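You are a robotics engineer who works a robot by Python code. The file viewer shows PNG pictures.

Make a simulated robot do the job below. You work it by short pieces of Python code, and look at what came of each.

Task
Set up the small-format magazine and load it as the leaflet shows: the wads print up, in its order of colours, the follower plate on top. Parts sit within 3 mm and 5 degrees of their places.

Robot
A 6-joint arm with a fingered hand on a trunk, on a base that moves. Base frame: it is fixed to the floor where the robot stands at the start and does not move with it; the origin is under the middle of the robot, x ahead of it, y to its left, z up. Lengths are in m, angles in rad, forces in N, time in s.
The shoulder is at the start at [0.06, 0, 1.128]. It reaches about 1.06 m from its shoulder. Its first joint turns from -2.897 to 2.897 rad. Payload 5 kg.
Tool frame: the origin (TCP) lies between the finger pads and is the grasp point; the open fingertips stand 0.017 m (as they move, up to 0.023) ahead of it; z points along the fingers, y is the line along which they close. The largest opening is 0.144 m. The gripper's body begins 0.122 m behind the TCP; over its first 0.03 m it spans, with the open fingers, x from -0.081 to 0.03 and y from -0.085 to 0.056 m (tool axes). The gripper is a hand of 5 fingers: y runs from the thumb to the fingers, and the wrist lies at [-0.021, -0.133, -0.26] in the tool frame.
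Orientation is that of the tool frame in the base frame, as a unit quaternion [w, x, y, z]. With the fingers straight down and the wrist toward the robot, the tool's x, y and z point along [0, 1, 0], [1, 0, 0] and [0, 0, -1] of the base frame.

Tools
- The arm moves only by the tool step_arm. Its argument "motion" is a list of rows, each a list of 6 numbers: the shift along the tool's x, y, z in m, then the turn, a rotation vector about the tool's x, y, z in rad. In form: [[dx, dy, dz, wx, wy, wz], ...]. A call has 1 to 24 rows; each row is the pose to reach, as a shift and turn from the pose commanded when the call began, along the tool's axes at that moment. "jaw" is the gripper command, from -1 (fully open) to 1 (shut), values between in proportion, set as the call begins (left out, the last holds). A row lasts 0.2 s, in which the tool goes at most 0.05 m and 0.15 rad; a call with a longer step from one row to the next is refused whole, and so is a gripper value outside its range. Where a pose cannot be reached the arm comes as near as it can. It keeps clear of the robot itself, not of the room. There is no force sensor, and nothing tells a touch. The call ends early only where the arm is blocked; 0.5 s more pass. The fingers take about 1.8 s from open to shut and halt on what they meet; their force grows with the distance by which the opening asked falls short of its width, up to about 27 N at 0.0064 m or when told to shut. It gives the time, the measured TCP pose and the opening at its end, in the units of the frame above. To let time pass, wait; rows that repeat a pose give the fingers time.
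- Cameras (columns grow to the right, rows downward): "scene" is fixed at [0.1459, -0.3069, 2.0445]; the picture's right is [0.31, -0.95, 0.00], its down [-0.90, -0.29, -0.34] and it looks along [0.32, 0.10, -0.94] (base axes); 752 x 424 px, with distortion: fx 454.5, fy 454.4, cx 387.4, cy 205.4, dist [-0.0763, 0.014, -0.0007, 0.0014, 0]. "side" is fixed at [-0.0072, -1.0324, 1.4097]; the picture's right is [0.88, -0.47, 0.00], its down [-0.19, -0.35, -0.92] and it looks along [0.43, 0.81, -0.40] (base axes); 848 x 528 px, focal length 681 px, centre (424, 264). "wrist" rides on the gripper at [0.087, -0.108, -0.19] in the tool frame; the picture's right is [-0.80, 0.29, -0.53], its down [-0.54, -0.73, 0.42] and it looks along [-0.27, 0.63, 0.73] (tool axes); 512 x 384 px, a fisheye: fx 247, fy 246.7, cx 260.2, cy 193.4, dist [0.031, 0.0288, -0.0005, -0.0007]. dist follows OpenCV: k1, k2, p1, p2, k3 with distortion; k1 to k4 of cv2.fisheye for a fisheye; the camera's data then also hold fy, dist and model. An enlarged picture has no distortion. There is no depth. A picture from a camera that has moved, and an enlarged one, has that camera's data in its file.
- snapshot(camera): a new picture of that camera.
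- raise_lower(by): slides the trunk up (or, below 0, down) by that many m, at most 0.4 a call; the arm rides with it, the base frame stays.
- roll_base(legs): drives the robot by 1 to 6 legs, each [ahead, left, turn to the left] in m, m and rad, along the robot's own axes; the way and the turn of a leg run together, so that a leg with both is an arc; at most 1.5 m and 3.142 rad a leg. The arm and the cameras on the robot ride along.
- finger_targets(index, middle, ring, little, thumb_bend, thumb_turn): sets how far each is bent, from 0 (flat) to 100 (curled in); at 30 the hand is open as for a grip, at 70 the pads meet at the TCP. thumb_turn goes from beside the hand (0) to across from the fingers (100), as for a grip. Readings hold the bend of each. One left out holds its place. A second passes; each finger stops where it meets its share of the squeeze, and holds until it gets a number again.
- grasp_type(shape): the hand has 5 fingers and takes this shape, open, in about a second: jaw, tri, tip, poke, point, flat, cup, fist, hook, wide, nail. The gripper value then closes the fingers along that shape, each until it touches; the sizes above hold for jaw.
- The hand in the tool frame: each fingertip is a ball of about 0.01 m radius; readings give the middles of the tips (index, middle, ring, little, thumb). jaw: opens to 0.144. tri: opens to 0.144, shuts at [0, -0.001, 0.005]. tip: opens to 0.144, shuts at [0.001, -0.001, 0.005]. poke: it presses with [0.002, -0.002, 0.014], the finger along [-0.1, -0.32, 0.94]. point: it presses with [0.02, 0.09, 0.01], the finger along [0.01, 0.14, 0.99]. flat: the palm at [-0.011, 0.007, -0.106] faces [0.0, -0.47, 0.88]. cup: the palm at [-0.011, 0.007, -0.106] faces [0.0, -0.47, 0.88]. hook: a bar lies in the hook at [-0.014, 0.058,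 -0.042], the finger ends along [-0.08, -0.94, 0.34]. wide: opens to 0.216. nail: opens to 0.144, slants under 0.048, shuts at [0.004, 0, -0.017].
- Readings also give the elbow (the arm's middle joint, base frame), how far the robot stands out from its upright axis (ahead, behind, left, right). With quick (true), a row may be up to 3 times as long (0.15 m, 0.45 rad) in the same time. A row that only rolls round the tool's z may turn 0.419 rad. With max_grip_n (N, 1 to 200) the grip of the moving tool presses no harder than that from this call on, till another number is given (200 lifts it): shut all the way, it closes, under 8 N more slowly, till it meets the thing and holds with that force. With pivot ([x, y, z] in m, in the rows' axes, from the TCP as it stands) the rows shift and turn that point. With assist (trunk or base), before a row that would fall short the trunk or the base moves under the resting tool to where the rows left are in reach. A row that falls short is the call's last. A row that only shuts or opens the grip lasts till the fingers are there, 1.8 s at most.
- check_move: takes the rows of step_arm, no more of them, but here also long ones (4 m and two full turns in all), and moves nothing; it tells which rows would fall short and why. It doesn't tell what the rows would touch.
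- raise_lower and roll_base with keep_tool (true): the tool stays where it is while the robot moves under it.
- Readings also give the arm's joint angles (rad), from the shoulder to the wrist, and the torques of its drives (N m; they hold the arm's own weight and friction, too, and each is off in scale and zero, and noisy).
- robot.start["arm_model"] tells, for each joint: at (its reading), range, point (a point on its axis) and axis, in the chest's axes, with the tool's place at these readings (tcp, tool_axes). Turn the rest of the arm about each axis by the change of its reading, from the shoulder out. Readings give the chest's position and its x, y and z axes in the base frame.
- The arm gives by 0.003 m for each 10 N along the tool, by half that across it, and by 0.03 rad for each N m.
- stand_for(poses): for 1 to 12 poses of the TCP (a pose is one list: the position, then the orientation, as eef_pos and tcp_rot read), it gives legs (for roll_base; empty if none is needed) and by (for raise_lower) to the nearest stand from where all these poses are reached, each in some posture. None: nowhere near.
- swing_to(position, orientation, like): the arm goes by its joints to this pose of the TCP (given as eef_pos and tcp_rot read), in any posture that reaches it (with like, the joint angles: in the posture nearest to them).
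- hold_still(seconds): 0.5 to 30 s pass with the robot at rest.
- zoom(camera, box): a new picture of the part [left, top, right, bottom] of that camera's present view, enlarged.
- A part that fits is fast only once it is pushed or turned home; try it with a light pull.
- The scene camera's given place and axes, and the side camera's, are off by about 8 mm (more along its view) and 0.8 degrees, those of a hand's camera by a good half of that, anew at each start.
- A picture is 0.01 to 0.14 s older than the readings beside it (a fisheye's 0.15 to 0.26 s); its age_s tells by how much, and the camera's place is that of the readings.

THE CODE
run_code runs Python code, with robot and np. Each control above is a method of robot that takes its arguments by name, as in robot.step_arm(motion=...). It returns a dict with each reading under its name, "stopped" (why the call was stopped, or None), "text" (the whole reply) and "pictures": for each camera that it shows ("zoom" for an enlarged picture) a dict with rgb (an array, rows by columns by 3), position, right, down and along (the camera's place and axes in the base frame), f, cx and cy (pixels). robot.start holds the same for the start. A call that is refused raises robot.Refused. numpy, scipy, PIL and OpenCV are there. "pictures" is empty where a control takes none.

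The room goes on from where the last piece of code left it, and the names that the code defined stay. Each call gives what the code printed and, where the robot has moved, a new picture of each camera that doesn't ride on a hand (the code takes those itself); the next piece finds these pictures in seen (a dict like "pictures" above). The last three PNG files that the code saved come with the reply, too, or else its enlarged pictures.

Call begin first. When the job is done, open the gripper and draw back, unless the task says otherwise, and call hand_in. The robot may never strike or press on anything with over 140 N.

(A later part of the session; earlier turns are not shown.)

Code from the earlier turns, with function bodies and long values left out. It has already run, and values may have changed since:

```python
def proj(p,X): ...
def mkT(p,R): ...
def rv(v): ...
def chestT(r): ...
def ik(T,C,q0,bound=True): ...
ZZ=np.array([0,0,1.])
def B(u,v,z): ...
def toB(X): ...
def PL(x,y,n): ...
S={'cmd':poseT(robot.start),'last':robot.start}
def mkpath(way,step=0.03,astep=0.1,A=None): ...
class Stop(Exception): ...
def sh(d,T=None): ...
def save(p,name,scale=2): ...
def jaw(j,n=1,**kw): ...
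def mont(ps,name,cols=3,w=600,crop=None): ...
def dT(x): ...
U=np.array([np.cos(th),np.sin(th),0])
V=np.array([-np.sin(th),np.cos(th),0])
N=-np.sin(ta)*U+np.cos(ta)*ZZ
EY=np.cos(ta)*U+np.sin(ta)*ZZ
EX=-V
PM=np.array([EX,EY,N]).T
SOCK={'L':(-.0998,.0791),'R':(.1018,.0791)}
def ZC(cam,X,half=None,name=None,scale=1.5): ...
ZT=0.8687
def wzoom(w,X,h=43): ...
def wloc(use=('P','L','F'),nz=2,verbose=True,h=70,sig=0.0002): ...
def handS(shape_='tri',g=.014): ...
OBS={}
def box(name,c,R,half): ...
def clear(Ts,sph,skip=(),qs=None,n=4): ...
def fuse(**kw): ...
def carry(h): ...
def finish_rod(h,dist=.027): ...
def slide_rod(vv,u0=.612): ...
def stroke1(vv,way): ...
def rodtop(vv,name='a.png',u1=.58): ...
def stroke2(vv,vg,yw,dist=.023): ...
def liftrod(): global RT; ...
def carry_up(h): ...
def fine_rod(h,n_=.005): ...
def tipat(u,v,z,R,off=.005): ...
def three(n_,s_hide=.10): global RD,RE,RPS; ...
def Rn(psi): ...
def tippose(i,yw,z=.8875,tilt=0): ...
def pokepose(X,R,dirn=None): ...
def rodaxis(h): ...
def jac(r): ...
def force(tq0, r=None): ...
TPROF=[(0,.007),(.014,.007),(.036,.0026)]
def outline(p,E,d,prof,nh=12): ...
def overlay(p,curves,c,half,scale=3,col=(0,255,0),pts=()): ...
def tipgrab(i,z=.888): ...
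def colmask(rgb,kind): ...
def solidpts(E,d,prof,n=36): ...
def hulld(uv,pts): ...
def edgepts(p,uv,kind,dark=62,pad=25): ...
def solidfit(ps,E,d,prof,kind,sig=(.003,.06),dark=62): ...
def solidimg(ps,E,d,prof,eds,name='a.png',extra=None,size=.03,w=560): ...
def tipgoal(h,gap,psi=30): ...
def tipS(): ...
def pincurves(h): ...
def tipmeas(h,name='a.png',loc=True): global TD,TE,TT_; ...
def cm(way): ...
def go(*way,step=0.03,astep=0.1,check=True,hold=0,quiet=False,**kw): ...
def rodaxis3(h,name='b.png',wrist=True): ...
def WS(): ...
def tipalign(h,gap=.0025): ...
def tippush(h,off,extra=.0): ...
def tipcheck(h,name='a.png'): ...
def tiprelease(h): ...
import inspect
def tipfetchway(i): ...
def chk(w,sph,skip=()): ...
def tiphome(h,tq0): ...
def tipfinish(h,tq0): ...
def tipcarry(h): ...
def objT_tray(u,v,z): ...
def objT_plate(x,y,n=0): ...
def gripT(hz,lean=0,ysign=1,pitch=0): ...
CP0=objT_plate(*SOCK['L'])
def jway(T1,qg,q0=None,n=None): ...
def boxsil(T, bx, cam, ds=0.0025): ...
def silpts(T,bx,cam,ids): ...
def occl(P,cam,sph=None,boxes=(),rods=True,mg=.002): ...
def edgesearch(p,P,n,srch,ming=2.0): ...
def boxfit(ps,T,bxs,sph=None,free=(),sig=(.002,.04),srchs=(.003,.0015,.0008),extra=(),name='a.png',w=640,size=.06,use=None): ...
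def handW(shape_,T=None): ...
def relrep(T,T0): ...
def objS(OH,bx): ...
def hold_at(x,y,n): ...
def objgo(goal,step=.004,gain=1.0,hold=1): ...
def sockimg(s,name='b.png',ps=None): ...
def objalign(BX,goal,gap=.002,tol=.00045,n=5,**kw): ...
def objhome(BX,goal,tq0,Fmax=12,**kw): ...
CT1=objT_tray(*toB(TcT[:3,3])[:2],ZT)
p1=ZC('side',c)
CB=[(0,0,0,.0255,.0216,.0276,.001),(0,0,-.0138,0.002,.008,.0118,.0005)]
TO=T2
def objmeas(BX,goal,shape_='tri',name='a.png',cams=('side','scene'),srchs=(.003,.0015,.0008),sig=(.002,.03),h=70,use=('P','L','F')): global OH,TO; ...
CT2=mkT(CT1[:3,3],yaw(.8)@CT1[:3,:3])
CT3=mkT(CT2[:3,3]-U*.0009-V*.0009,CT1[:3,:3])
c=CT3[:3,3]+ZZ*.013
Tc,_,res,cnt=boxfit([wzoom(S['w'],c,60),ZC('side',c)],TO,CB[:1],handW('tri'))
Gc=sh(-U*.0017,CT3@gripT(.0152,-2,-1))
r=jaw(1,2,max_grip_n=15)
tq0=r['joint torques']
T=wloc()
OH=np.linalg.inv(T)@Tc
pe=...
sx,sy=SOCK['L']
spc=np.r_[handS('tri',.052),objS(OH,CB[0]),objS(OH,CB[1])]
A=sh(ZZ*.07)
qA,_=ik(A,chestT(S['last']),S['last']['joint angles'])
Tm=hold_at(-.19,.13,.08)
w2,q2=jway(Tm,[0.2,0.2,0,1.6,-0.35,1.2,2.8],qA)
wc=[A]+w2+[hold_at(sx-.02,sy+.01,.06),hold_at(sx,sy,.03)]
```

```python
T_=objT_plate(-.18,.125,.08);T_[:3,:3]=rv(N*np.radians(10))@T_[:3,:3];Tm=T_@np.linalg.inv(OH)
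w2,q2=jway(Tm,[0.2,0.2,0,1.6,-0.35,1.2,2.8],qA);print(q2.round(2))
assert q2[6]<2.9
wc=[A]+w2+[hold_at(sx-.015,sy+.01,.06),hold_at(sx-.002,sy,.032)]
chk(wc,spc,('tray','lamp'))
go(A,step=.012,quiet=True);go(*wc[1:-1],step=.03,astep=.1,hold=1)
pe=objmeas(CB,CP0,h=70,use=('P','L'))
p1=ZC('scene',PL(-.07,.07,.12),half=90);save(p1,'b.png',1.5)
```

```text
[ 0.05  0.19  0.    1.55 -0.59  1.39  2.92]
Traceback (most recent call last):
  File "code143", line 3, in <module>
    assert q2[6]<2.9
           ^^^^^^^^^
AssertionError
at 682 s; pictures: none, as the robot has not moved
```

```python
T_=objT_plate(-.175,.125,.08);T_[:3,:3]=rv(EY*np.radians(5))@rv(N*np.radians(10))@T_[:3,:3];Tm=T_@np.linalg.inv(OH)
w2,q2=jway(Tm,[0.2,0.2,0,1.6,-0.35,1.2,2.8],qA);print(q2.round(2))
assert q2[6]<2.9
wc=[A]+w2+[hold_at(sx-.015,sy+.01,.06),hold_at(sx-.002,sy,.032)]
chk(wc,spc,('tray','lamp'))
cl=clear(mkpath(wc,.015,.06),spc,('tray','lamp'));assert cl[0][1]>12
go(A,step=.012,quiet=True);go(*wc[1:-1],step=.03,astep=.1,hold=1)
pe=objmeas(CB,CP0,h=70,use=('P','L'))
p1=ZC('scene',PL(-.07,.07,.12),half=90);save(p1,'b.png',1.5)
```

```text
[ 0.1   0.16  0.    1.57 -0.49  1.35  2.8 ]
reach True 35 35 [ 0.25  0.22  0.    1.66 -0.35  1.18  2.88] min|q6| 1.18 max|q6| 2.3 min q4 1.16
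    ('plate', np.float64(17.2), 34, [-0.003, -0.004, 0.03])
    ('Tul', np.float64(20.8), 34, [0.011, 0.023, -0.115])
    ('Rul', np.float64(22.5), 34, [0.019, 0.006, 0.017])
    ('table', np.float64(34.8), 0, [-0.003, 0.006, 0.03])
q2min 0.16 q7 2.57 2.89
 B [0.6805 0.013  1.1377] err mm [-1.8 -2.5 -1.7] deg [-0.02 -0.06  0.07] open 0.0493 q [ 0.22  0.16  0.    1.67 -0.38  1.24  2.88] stop None
in hand change mm [-0.08 -0.3  -0.69] deg [-0.18 -0.04  0.11] res 0.09 [(0, 0, 52), (1, 0, 35), (1, 1, 9), (2, 0, 28)]
  to goal mm [-12.54   6.64  59.13] deg [-0.29 -0.05  0.19] peg end [-12.53   6.57  45.33]
at 688 s; pictures: scene, side, a.png, b.png
```

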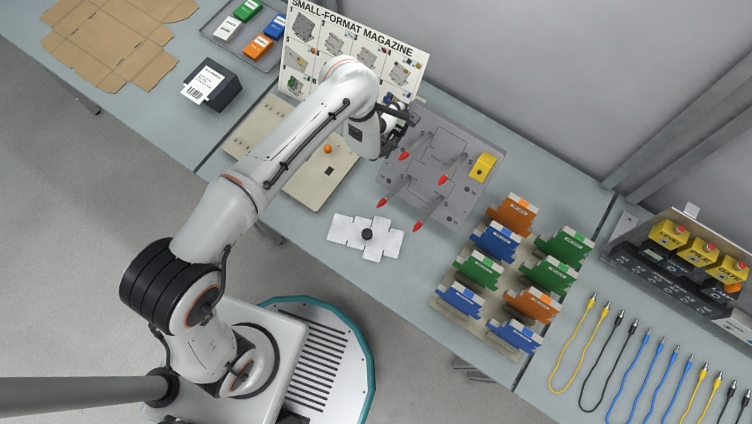

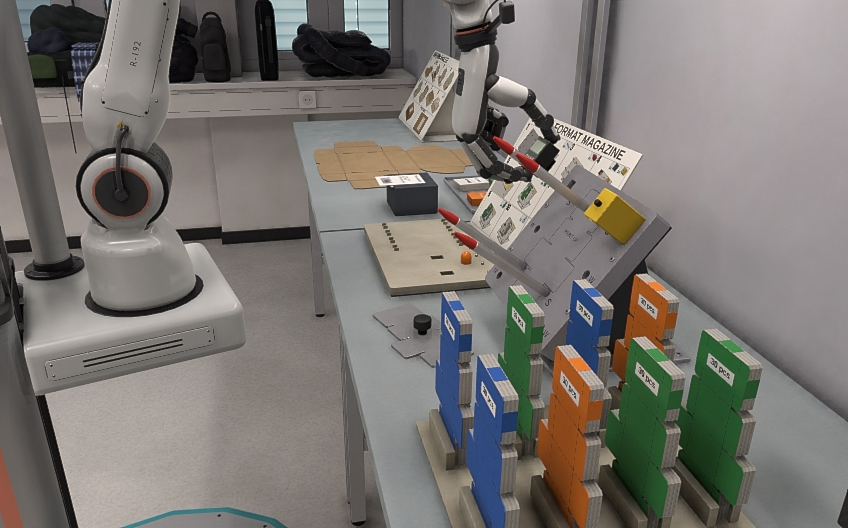

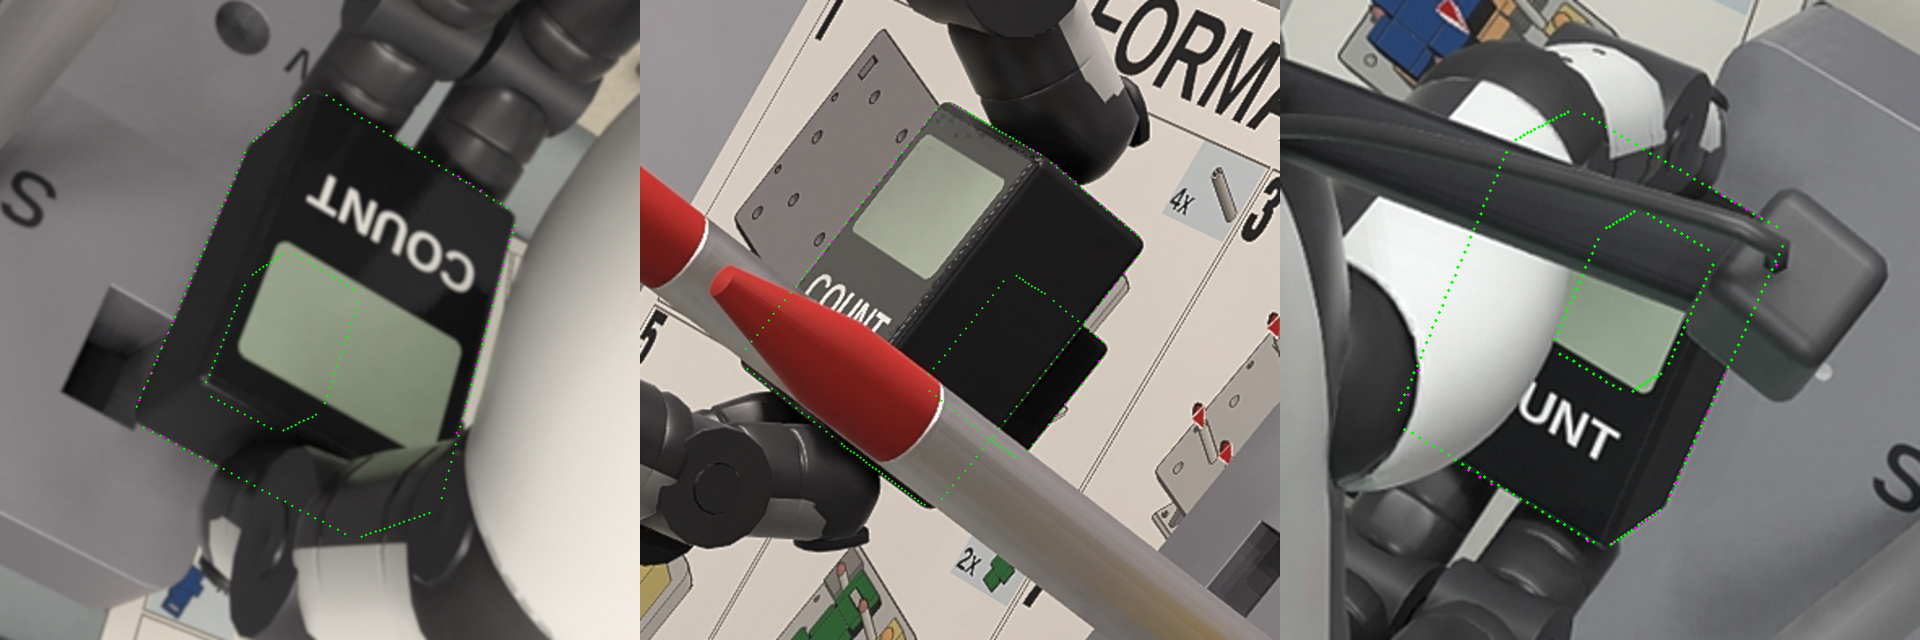

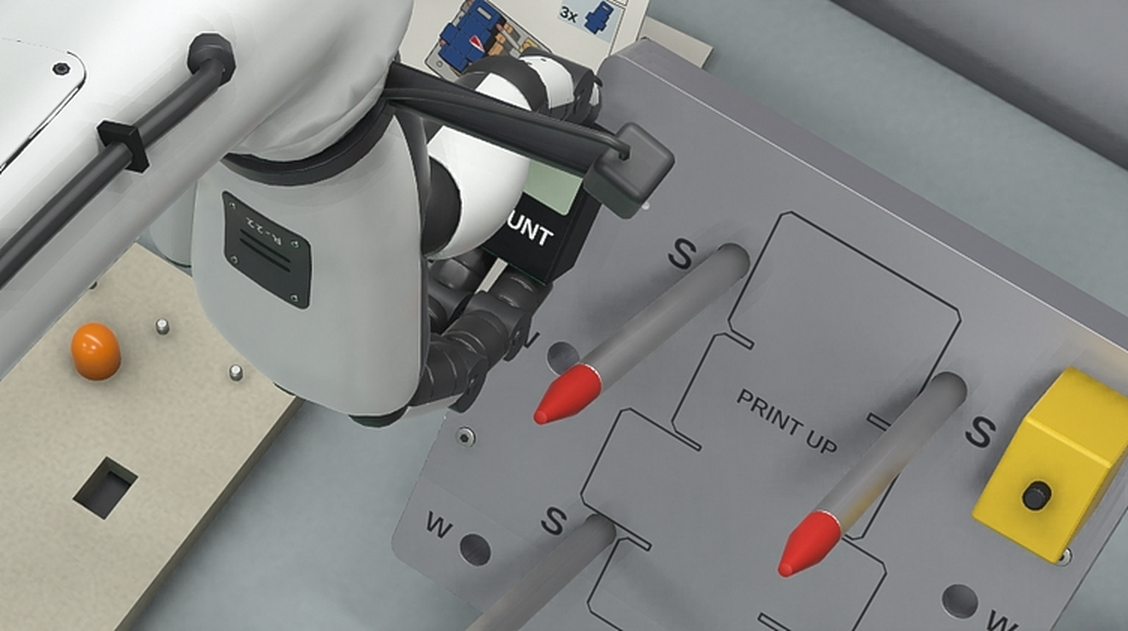

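```python
sockimg('L','c.png',[wzoom(S['w'],PL(sx,sy,0),43),ZC('side',PL(sx,sy,0))])
objgo(sh(N*.026,CP0),step=.008)
pe=objmeas(CB,CP0,h=70,use=('P','L'));sockimg('L')
```

```text
in hand change mm [-0.31  0.05 -0.23] deg [-0.38  0.32 -0.08] res 0.07 [(0, 0, 50), (1, 0, 39), (1, 1, 6), (2, 0, 24)]
  to goal mm [-1.04  1.47 24.57] deg [-0.41  0.41 -0.1 ] peg end [-1.14  1.37 10.77]
at 690 s; pictures: scene, side, c.png, a.png, b.png
```

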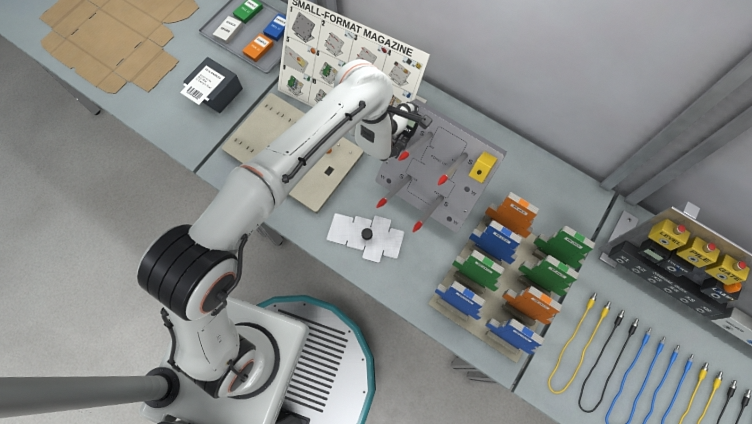

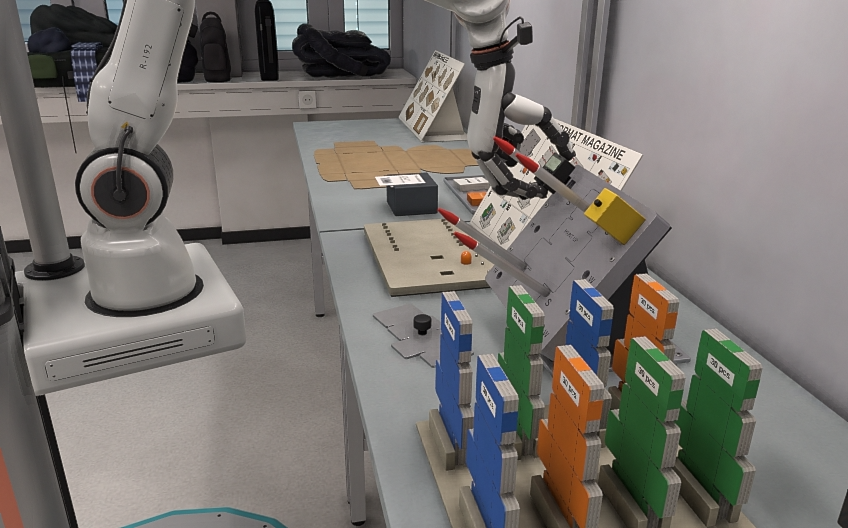

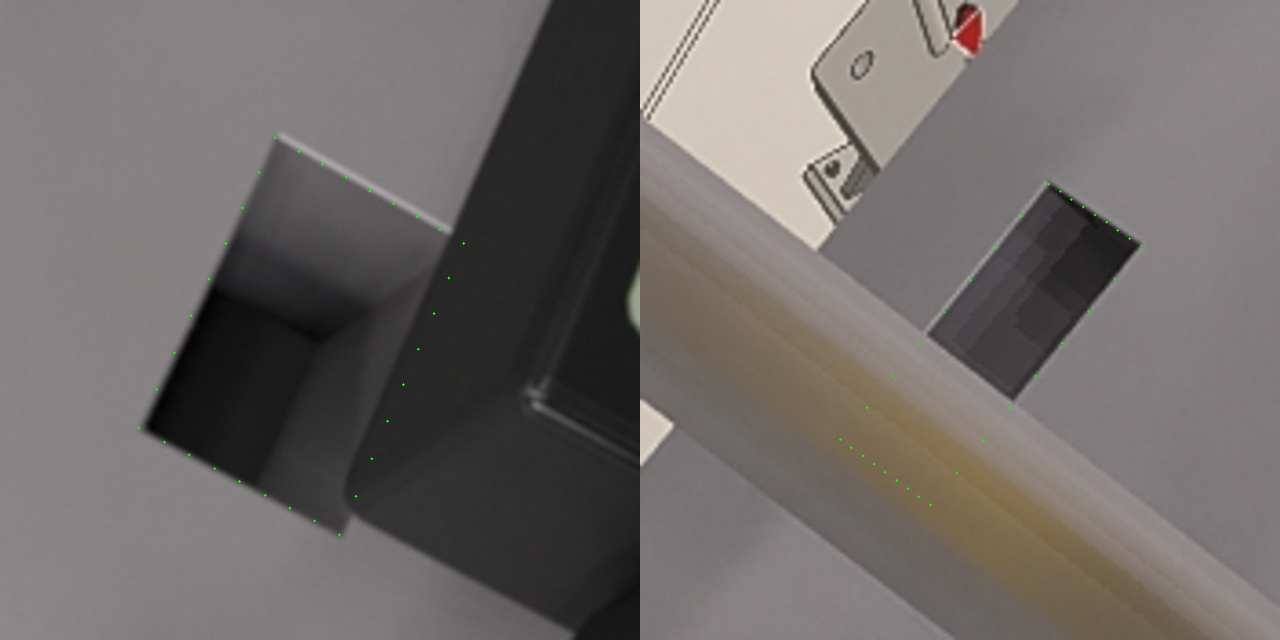

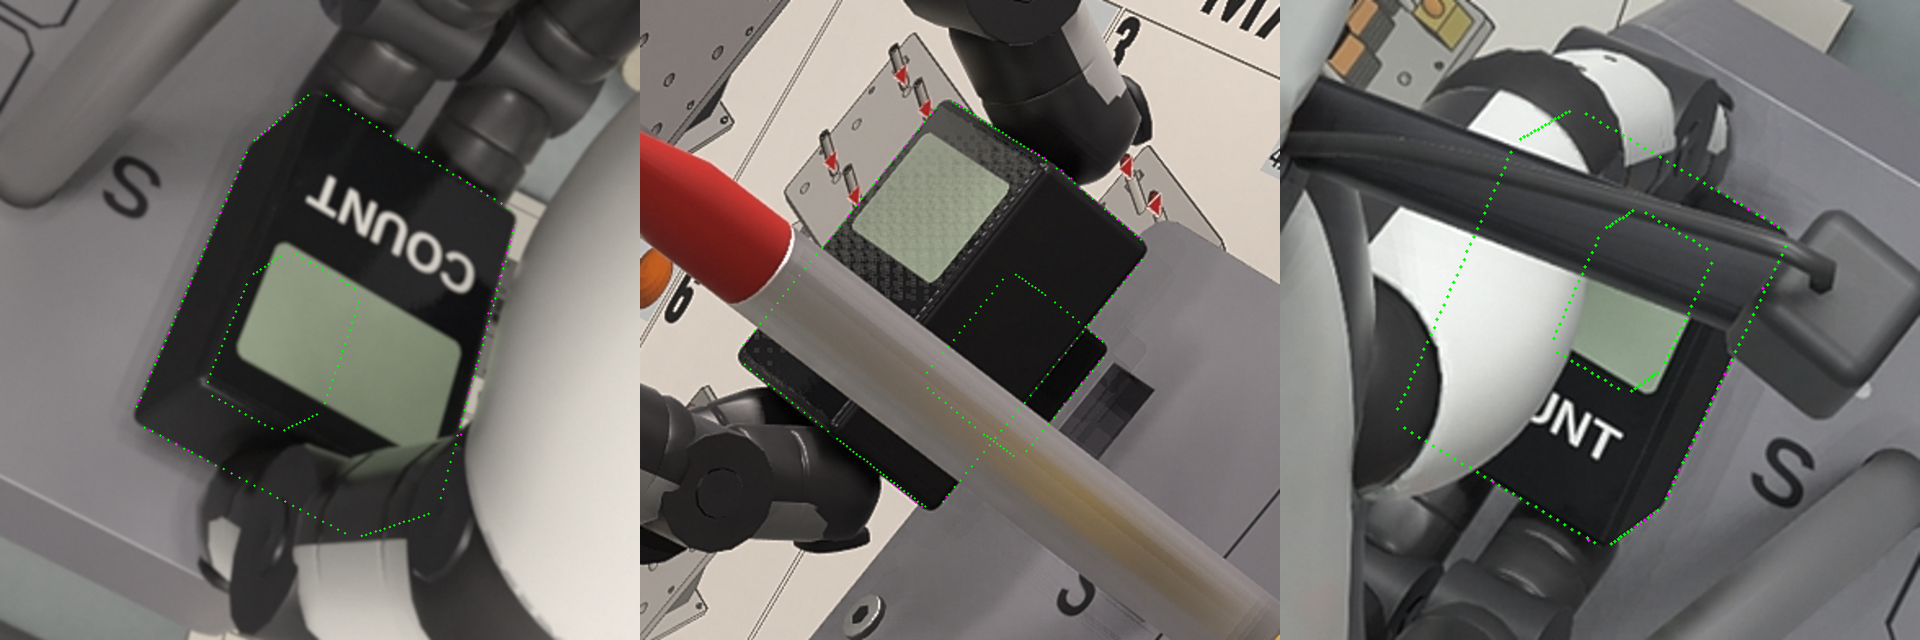

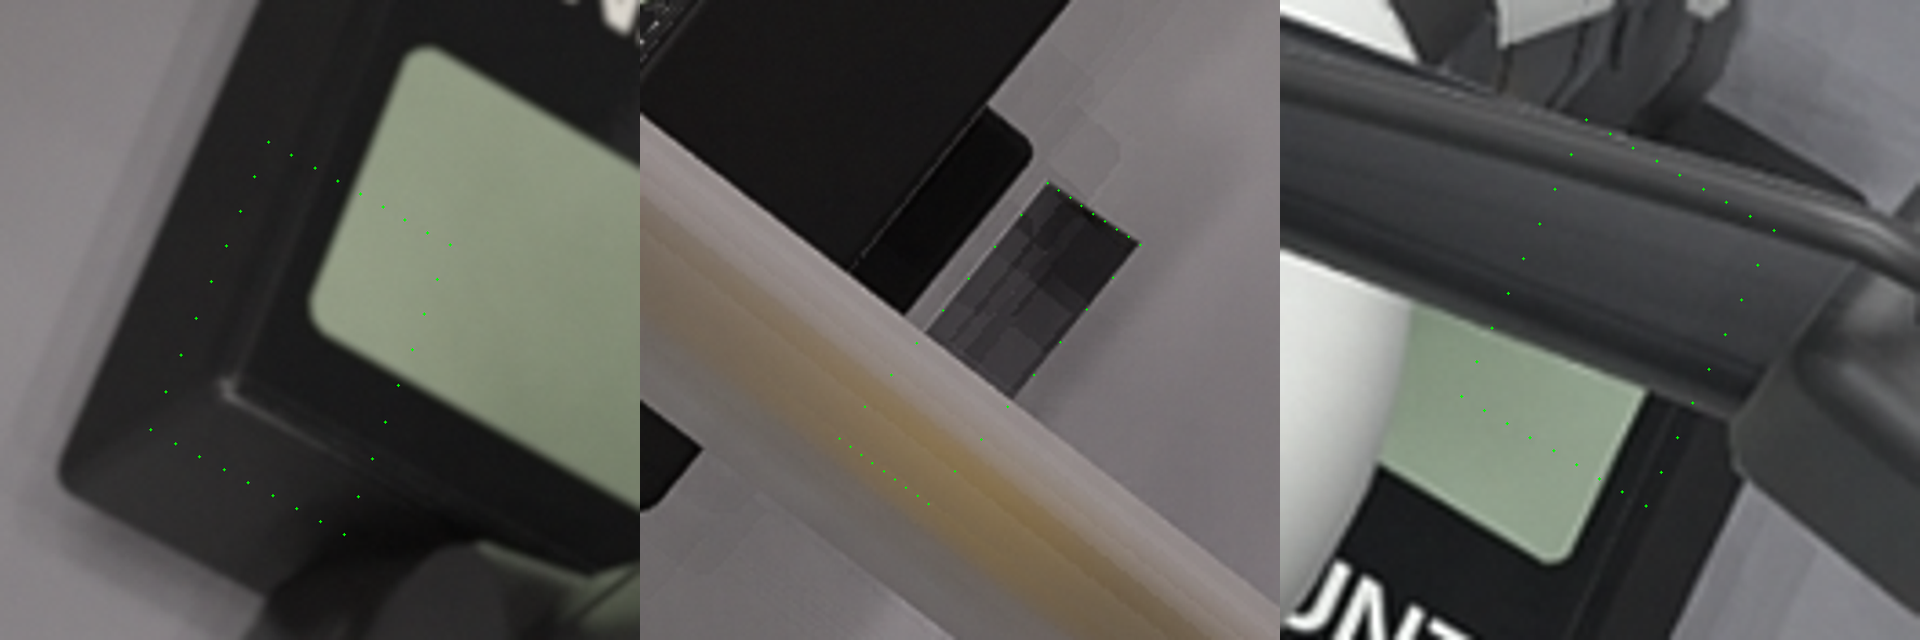

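```python
kw=dict(h=70,use=('P','L'))
pe=objalign(CB,CP0,**kw)
tq0=S['last']['joint torques']
go(sh(-N*(pe[2]+.003)-PM@np.r_[pe[:2]*.5,0]),step=.0012,hold=1,quiet=True);print('F',(force(tq0)@PM).round(1))
pe=objmeas(CB,CP0,**kw);sockimg('L')
```

```text
in hand change mm [0.   0.02 0.  ] deg [-0.11  0.05  0.04] res 0.08 [(0, 0, 50), (1, 0, 38), (1, 1, 6), (2, 0, 26)]
  to goal mm [-0.15  0.21 17.07] deg [-0.37 -0.07  0.08] peg end [-0.13  0.12  3.27]
F [-0.7  0.2 -1.9]
in hand change mm [-0.37  0.04  0.06] deg [ 0.3  -0.3   0.72] res 0.07 [(0, 0, 51), (1, 0, 40), (2, 0, 27)]
  to goal mm [-0.78 -0.29 11.77] deg [-0.02 -0.39  0.78] peg end [-0.69 -0.29 -2.03]
at 694 s; pictures: scene, side, a.png, b.png
```

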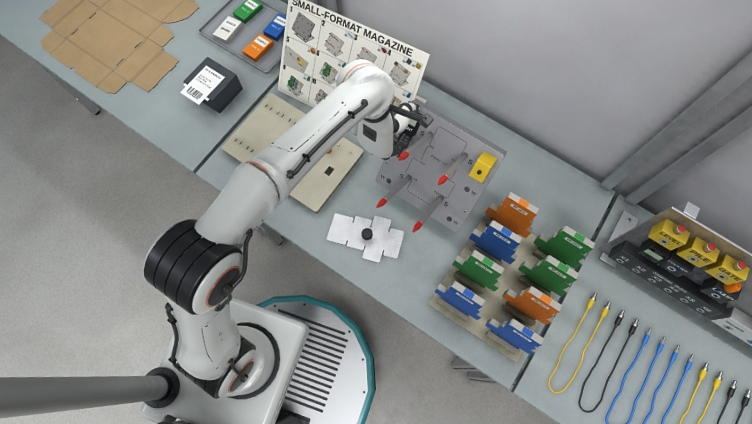

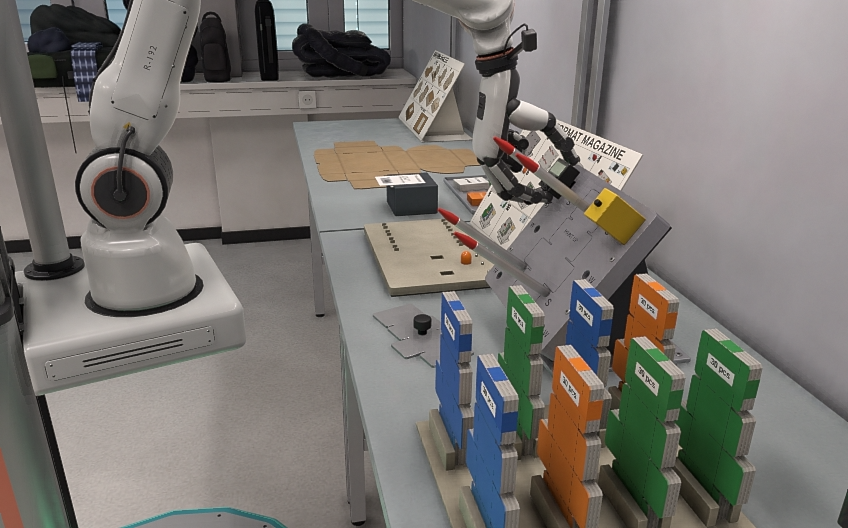

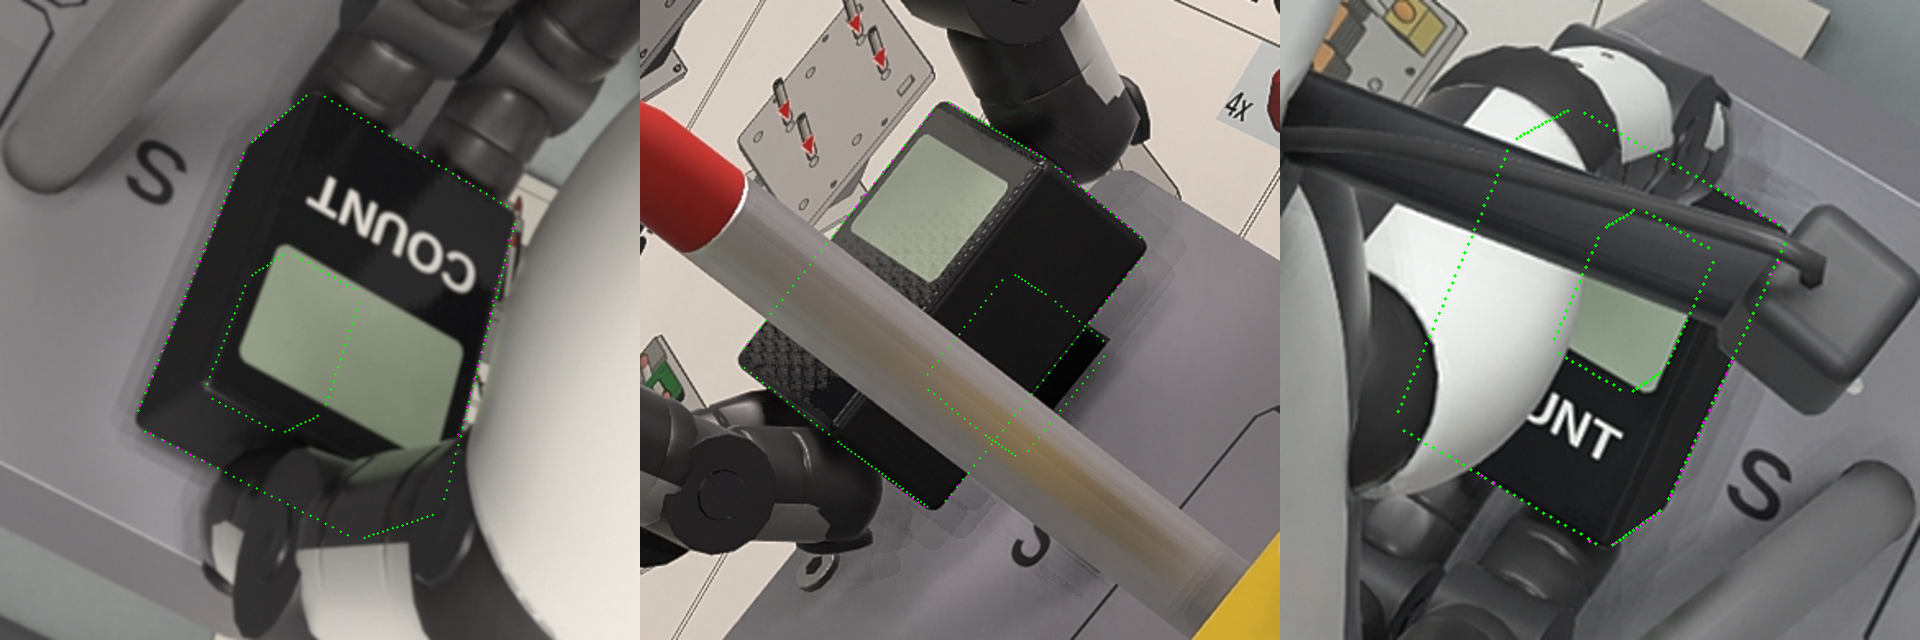

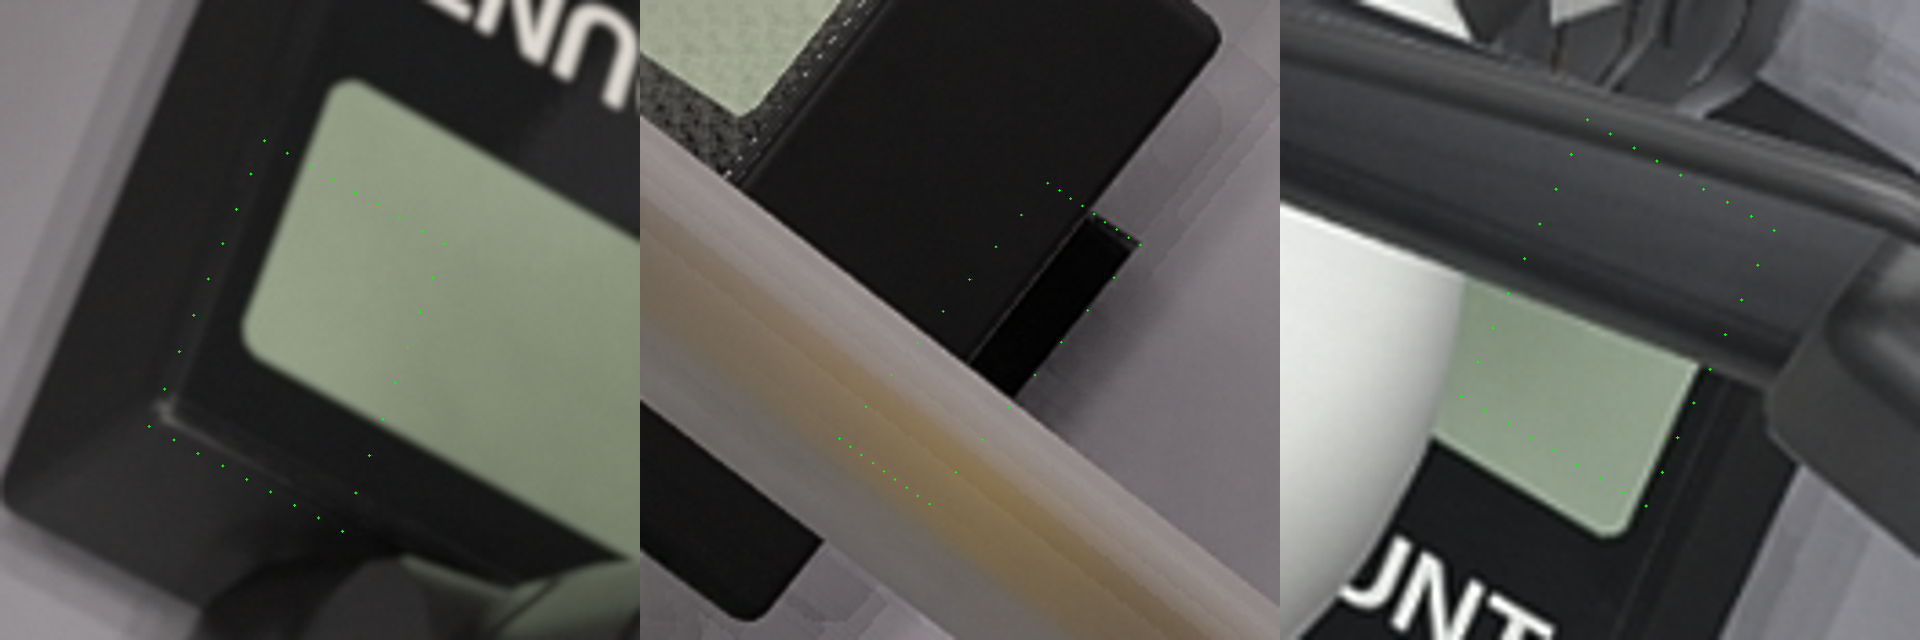

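```python
go(sh(EX*.0005-N*.001),step=.001,quiet=True)
pe=objmeas(CB,CP0,**kw)
objhome(CB,CP0,tq0,**kw)
def pulltest(BX,goal,tq0,**kw):
    F=force(tq0)@PM
    for st in (min(.004,max(.001,-F[2]*.0004)),.0015,.0015,.0015,.0015):
        go(sh(N*st),step=.0012,hold=1,quiet=True);F=force(tq0)@PM;print('pull F',F.round(1),S['last']['opening'])
        pe=objmeas(BX,goal,**kw)
        if F[2]>3.5 or (TO[:3,3]-goal[:3,3])@N>.0015: break
if (TO[:3,3]-CP0[:3,3])@N<.0008: pulltest(CB,CP0,tq0,**kw)
```

```text
in hand change mm [ 0.17 -0.02 -0.02] deg [-0.08  0.24 -0.11] res 0.09 [(0, 0, 51), (1, 0, 40), (1, 1, 3), (2, 0, 26)]
  to goal mm [-0.29  0.22  9.39] deg [-0.17 -0.12  0.69] peg end [-0.26  0.18 -4.41]
F [ 0.2 -0.6 -0.3] 0.0483
in hand change mm [-0.1  -0.23 -0.23] deg [-0.3  0.4 -0.2] res 0.09 [(0, 0, 53), (1, 0, 40), (1, 1, 4), (2, 0, 26)]
  to goal mm [-0.12 -0.51  5.83] deg [-0.44  0.27  0.48] peg end [-0.18 -0.62 -7.97]
F [ 1.1  0.3 -0.1] 0.0482
in hand change mm [0.07 0.15 0.13] deg [ 0.32  0.35 -0.68] res 0.10 [(0, 0, 56), (1, 0, 39), (2, 0, 27)]
  to goal mm [0.23 0.04 2.02] deg [-0.12  0.65 -0.18] peg end [  0.07   0.01 -11.77]
F [-0.9 -0.3 -2.2] 0.0482
in hand change mm [0.06 0.24 1.56] deg [ 0.2   3.1  -0.09] res 0.09 [(0, 0, 58), (1, 0, 39), (2, 0, 30)]
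  to goal mm [-0.1   0.06  1.96] deg [ 0.08  3.7  -0.35] peg end [ -0.99   0.08 -11.81]
F [  0.1  -0.2 -10.2] 0.0486
in hand change mm [-0.21  0.07  0.47] deg [0.01 0.15 0.11] res 0.09 [(0, 0, 56), (1, 0, 41), (2, 0, 29)]
  to goal mm [-0.1   0.05  2.  ] deg [ 0.12  3.84 -0.34] peg end [ -1.02   0.08 -11.77]
F [  1.2   0.6 -16.3] 0.0492
in hand change mm [ 0.03 -0.04 -0.86] deg [-0.4  -3.77  0.26] res 0.09 [(0, 0, 55), (1, 0, 41), (2, 0, 29)]
  to goal mm [-0.04 -0.09  0.61] deg [-0.26  0.05 -0.12] peg end [ -0.06  -0.15 -13.19]
pull F [-0.3  0.7 -9.7] 0.0493
in hand change mm [ 0.05  0.02 -0.33] deg [-0.01 -0.05 -0.02] res 0.10 [(0, 0, 56), (1, 0, 41), (2, 0, 29)]
  to goal mm [-0.07 -0.07  0.61] deg [-0.29  0.   -0.1 ] peg end [ -0.07  -0.14 -13.19]
pull F [-0.7  0.1 -7.1] 0.0492
in hand change mm [ 0.07 -0.03 -0.16] deg [ 0.05 -0.03 -0.06] res 0.10 [(0, 0, 56), (1, 0, 42), (2, 0, 29)]
  to goal mm [-0.06 -0.1   0.62] deg [-0.25 -0.03 -0.13] peg end [ -0.05  -0.16 -13.18]
pull F [ 1.1 -0.1 -5.3] 0.0491
in hand change mm [-0.09 -0.04 -0.17] deg [ 0.01 -0.04  0.04] res 0.09 [(0, 0, 56), (1, 0, 42), (2, 0, 28)]
  to goal mm [-0.07 -0.11  0.61] deg [-0.27 -0.03 -0.1 ] peg end [ -0.06  -0.17 -13.19]
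pull F [ 1.1 -1.  -1.4] 0.0486
in hand change mm [-0.03  0.05 -0.29] deg [ 0.02  0.01 -0.01] res 0.09 [(0, 0, 56), (1, 0, 41), (2, 0, 27)]
  to goal mm [-0.07 -0.08  0.59] deg [-0.26 -0.02 -0.1 ] peg end [ -0.07  -0.14 -13.21]
pull F [ 0.7 -0.7  4.3] 0.0486
in hand change mm [-0.   -0.01 -0.27] deg [ 0.03 -0.07 -0.04] res 0.09 [(0, 0, 55), (1, 0, 40), (2, 0, 27)]
  to goal mm [-0.06 -0.1   0.61] deg [-0.25 -0.08 -0.12] peg end [ -0.04  -0.16 -13.19]
at 710 s; pictures: scene, side, a.png
```

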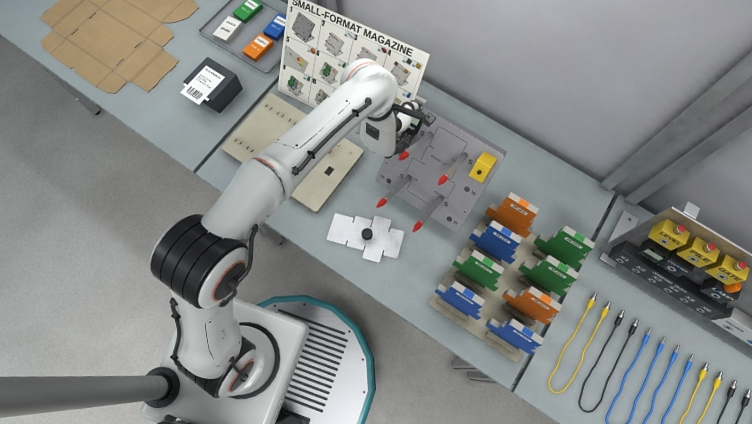

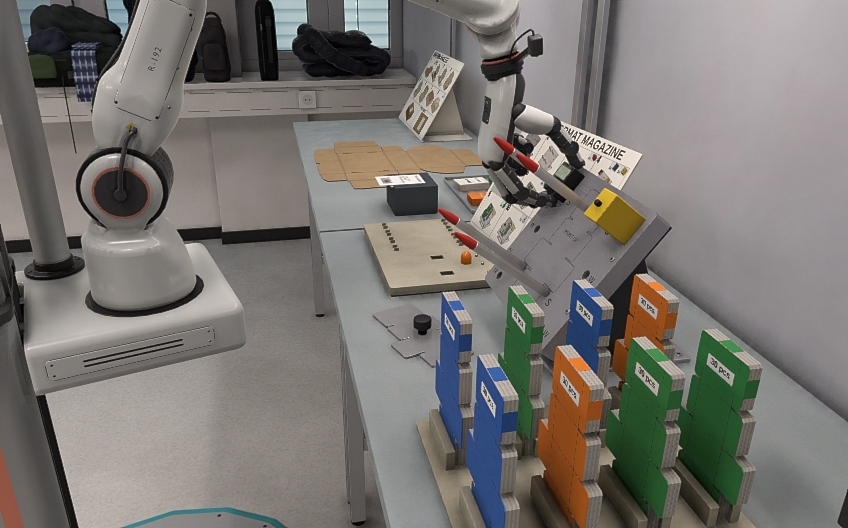

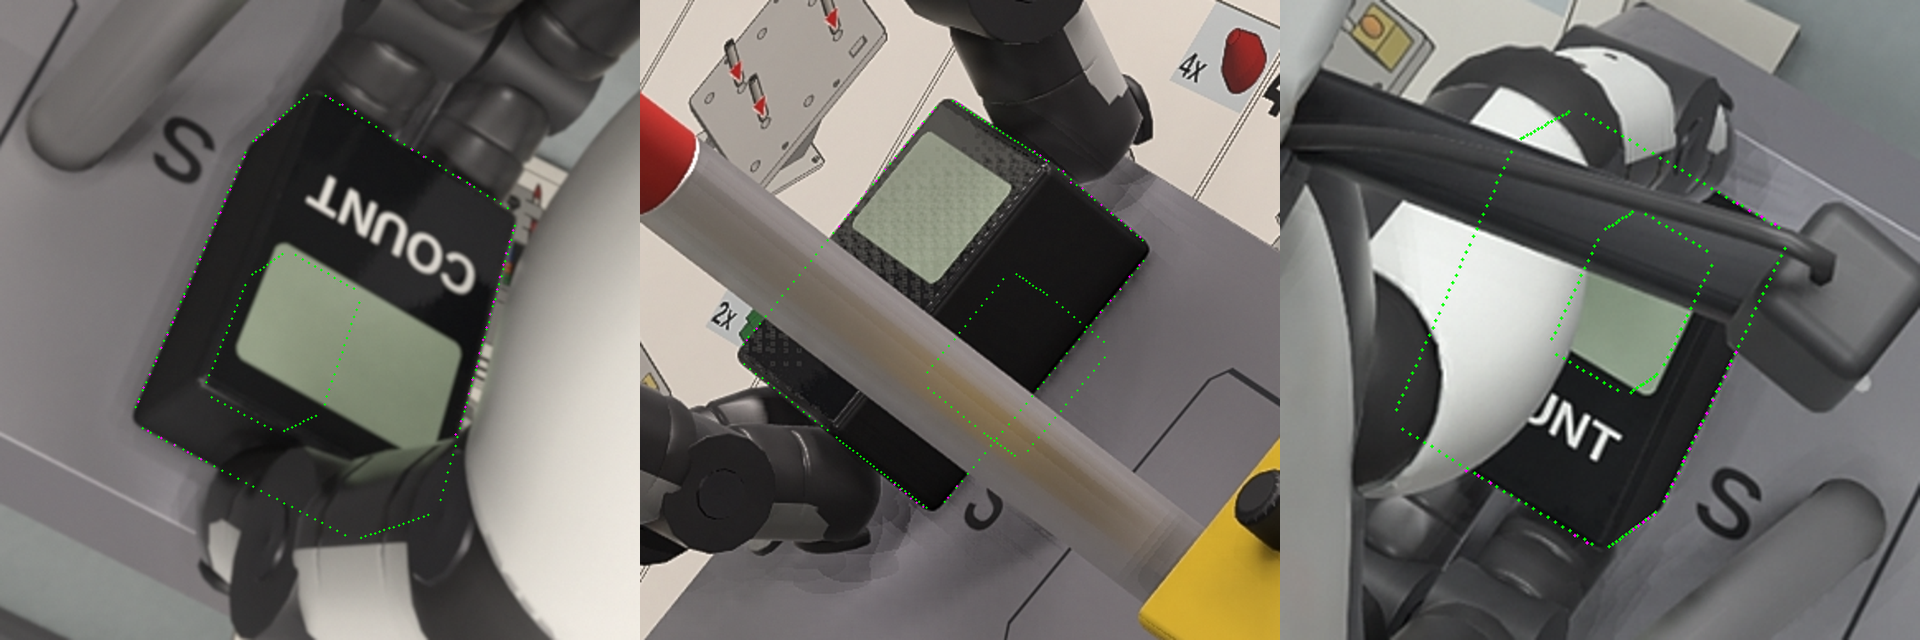

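```python
go(sh(-N*.0012),step=.002,quiet=True)
jaw(.03,2);print(S['last']['opening'])
go(sh(N*.035-EX*.003),step=.01,quiet=True)
T_=objT_plate(-.185,.135,.09);T_[:3,:3]=rv(EY*np.radians(7))@rv(N*np.radians(12))@T_[:3,:3];Tm=T_@np.linalg.inv(OH)
go(Tm,step=.02,hold=1)
box('counterP',CP0[:3,3]+N*.013,PM,(.022,.028,.0135))
T=wloc();c=CP0[:3,3]+N*.012
TCP_,_,res,cnt=boxfit([wzoom(S['w'],c,60),ZC('side',c),ZC('scene',c)],TO,CB[:1],handW('tri'));print(relrep(TCP_,CP0),res,cnt)
Lc=B(.629,.2075,ZT+.012);pl=[ZC('side',Lc),ZC('scene',Lc)]
mont([overlay(p,[],proj(p,Lc)[0],110,3) for p in pl],'b.png',2,660)
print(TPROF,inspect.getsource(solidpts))
```

```text
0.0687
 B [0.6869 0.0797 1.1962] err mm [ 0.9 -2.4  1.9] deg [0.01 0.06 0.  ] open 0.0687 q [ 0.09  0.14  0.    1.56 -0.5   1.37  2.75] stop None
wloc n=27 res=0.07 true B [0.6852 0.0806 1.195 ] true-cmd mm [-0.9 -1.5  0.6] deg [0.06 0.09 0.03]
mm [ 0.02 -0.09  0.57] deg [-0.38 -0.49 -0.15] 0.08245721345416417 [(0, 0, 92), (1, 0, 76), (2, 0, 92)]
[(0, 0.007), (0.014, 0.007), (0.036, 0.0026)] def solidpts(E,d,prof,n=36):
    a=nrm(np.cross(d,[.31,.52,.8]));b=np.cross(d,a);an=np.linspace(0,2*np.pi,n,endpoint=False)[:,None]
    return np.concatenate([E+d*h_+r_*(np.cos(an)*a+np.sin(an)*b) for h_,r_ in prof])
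at 716 s; pictures: scene, side, a.png, b.png
```

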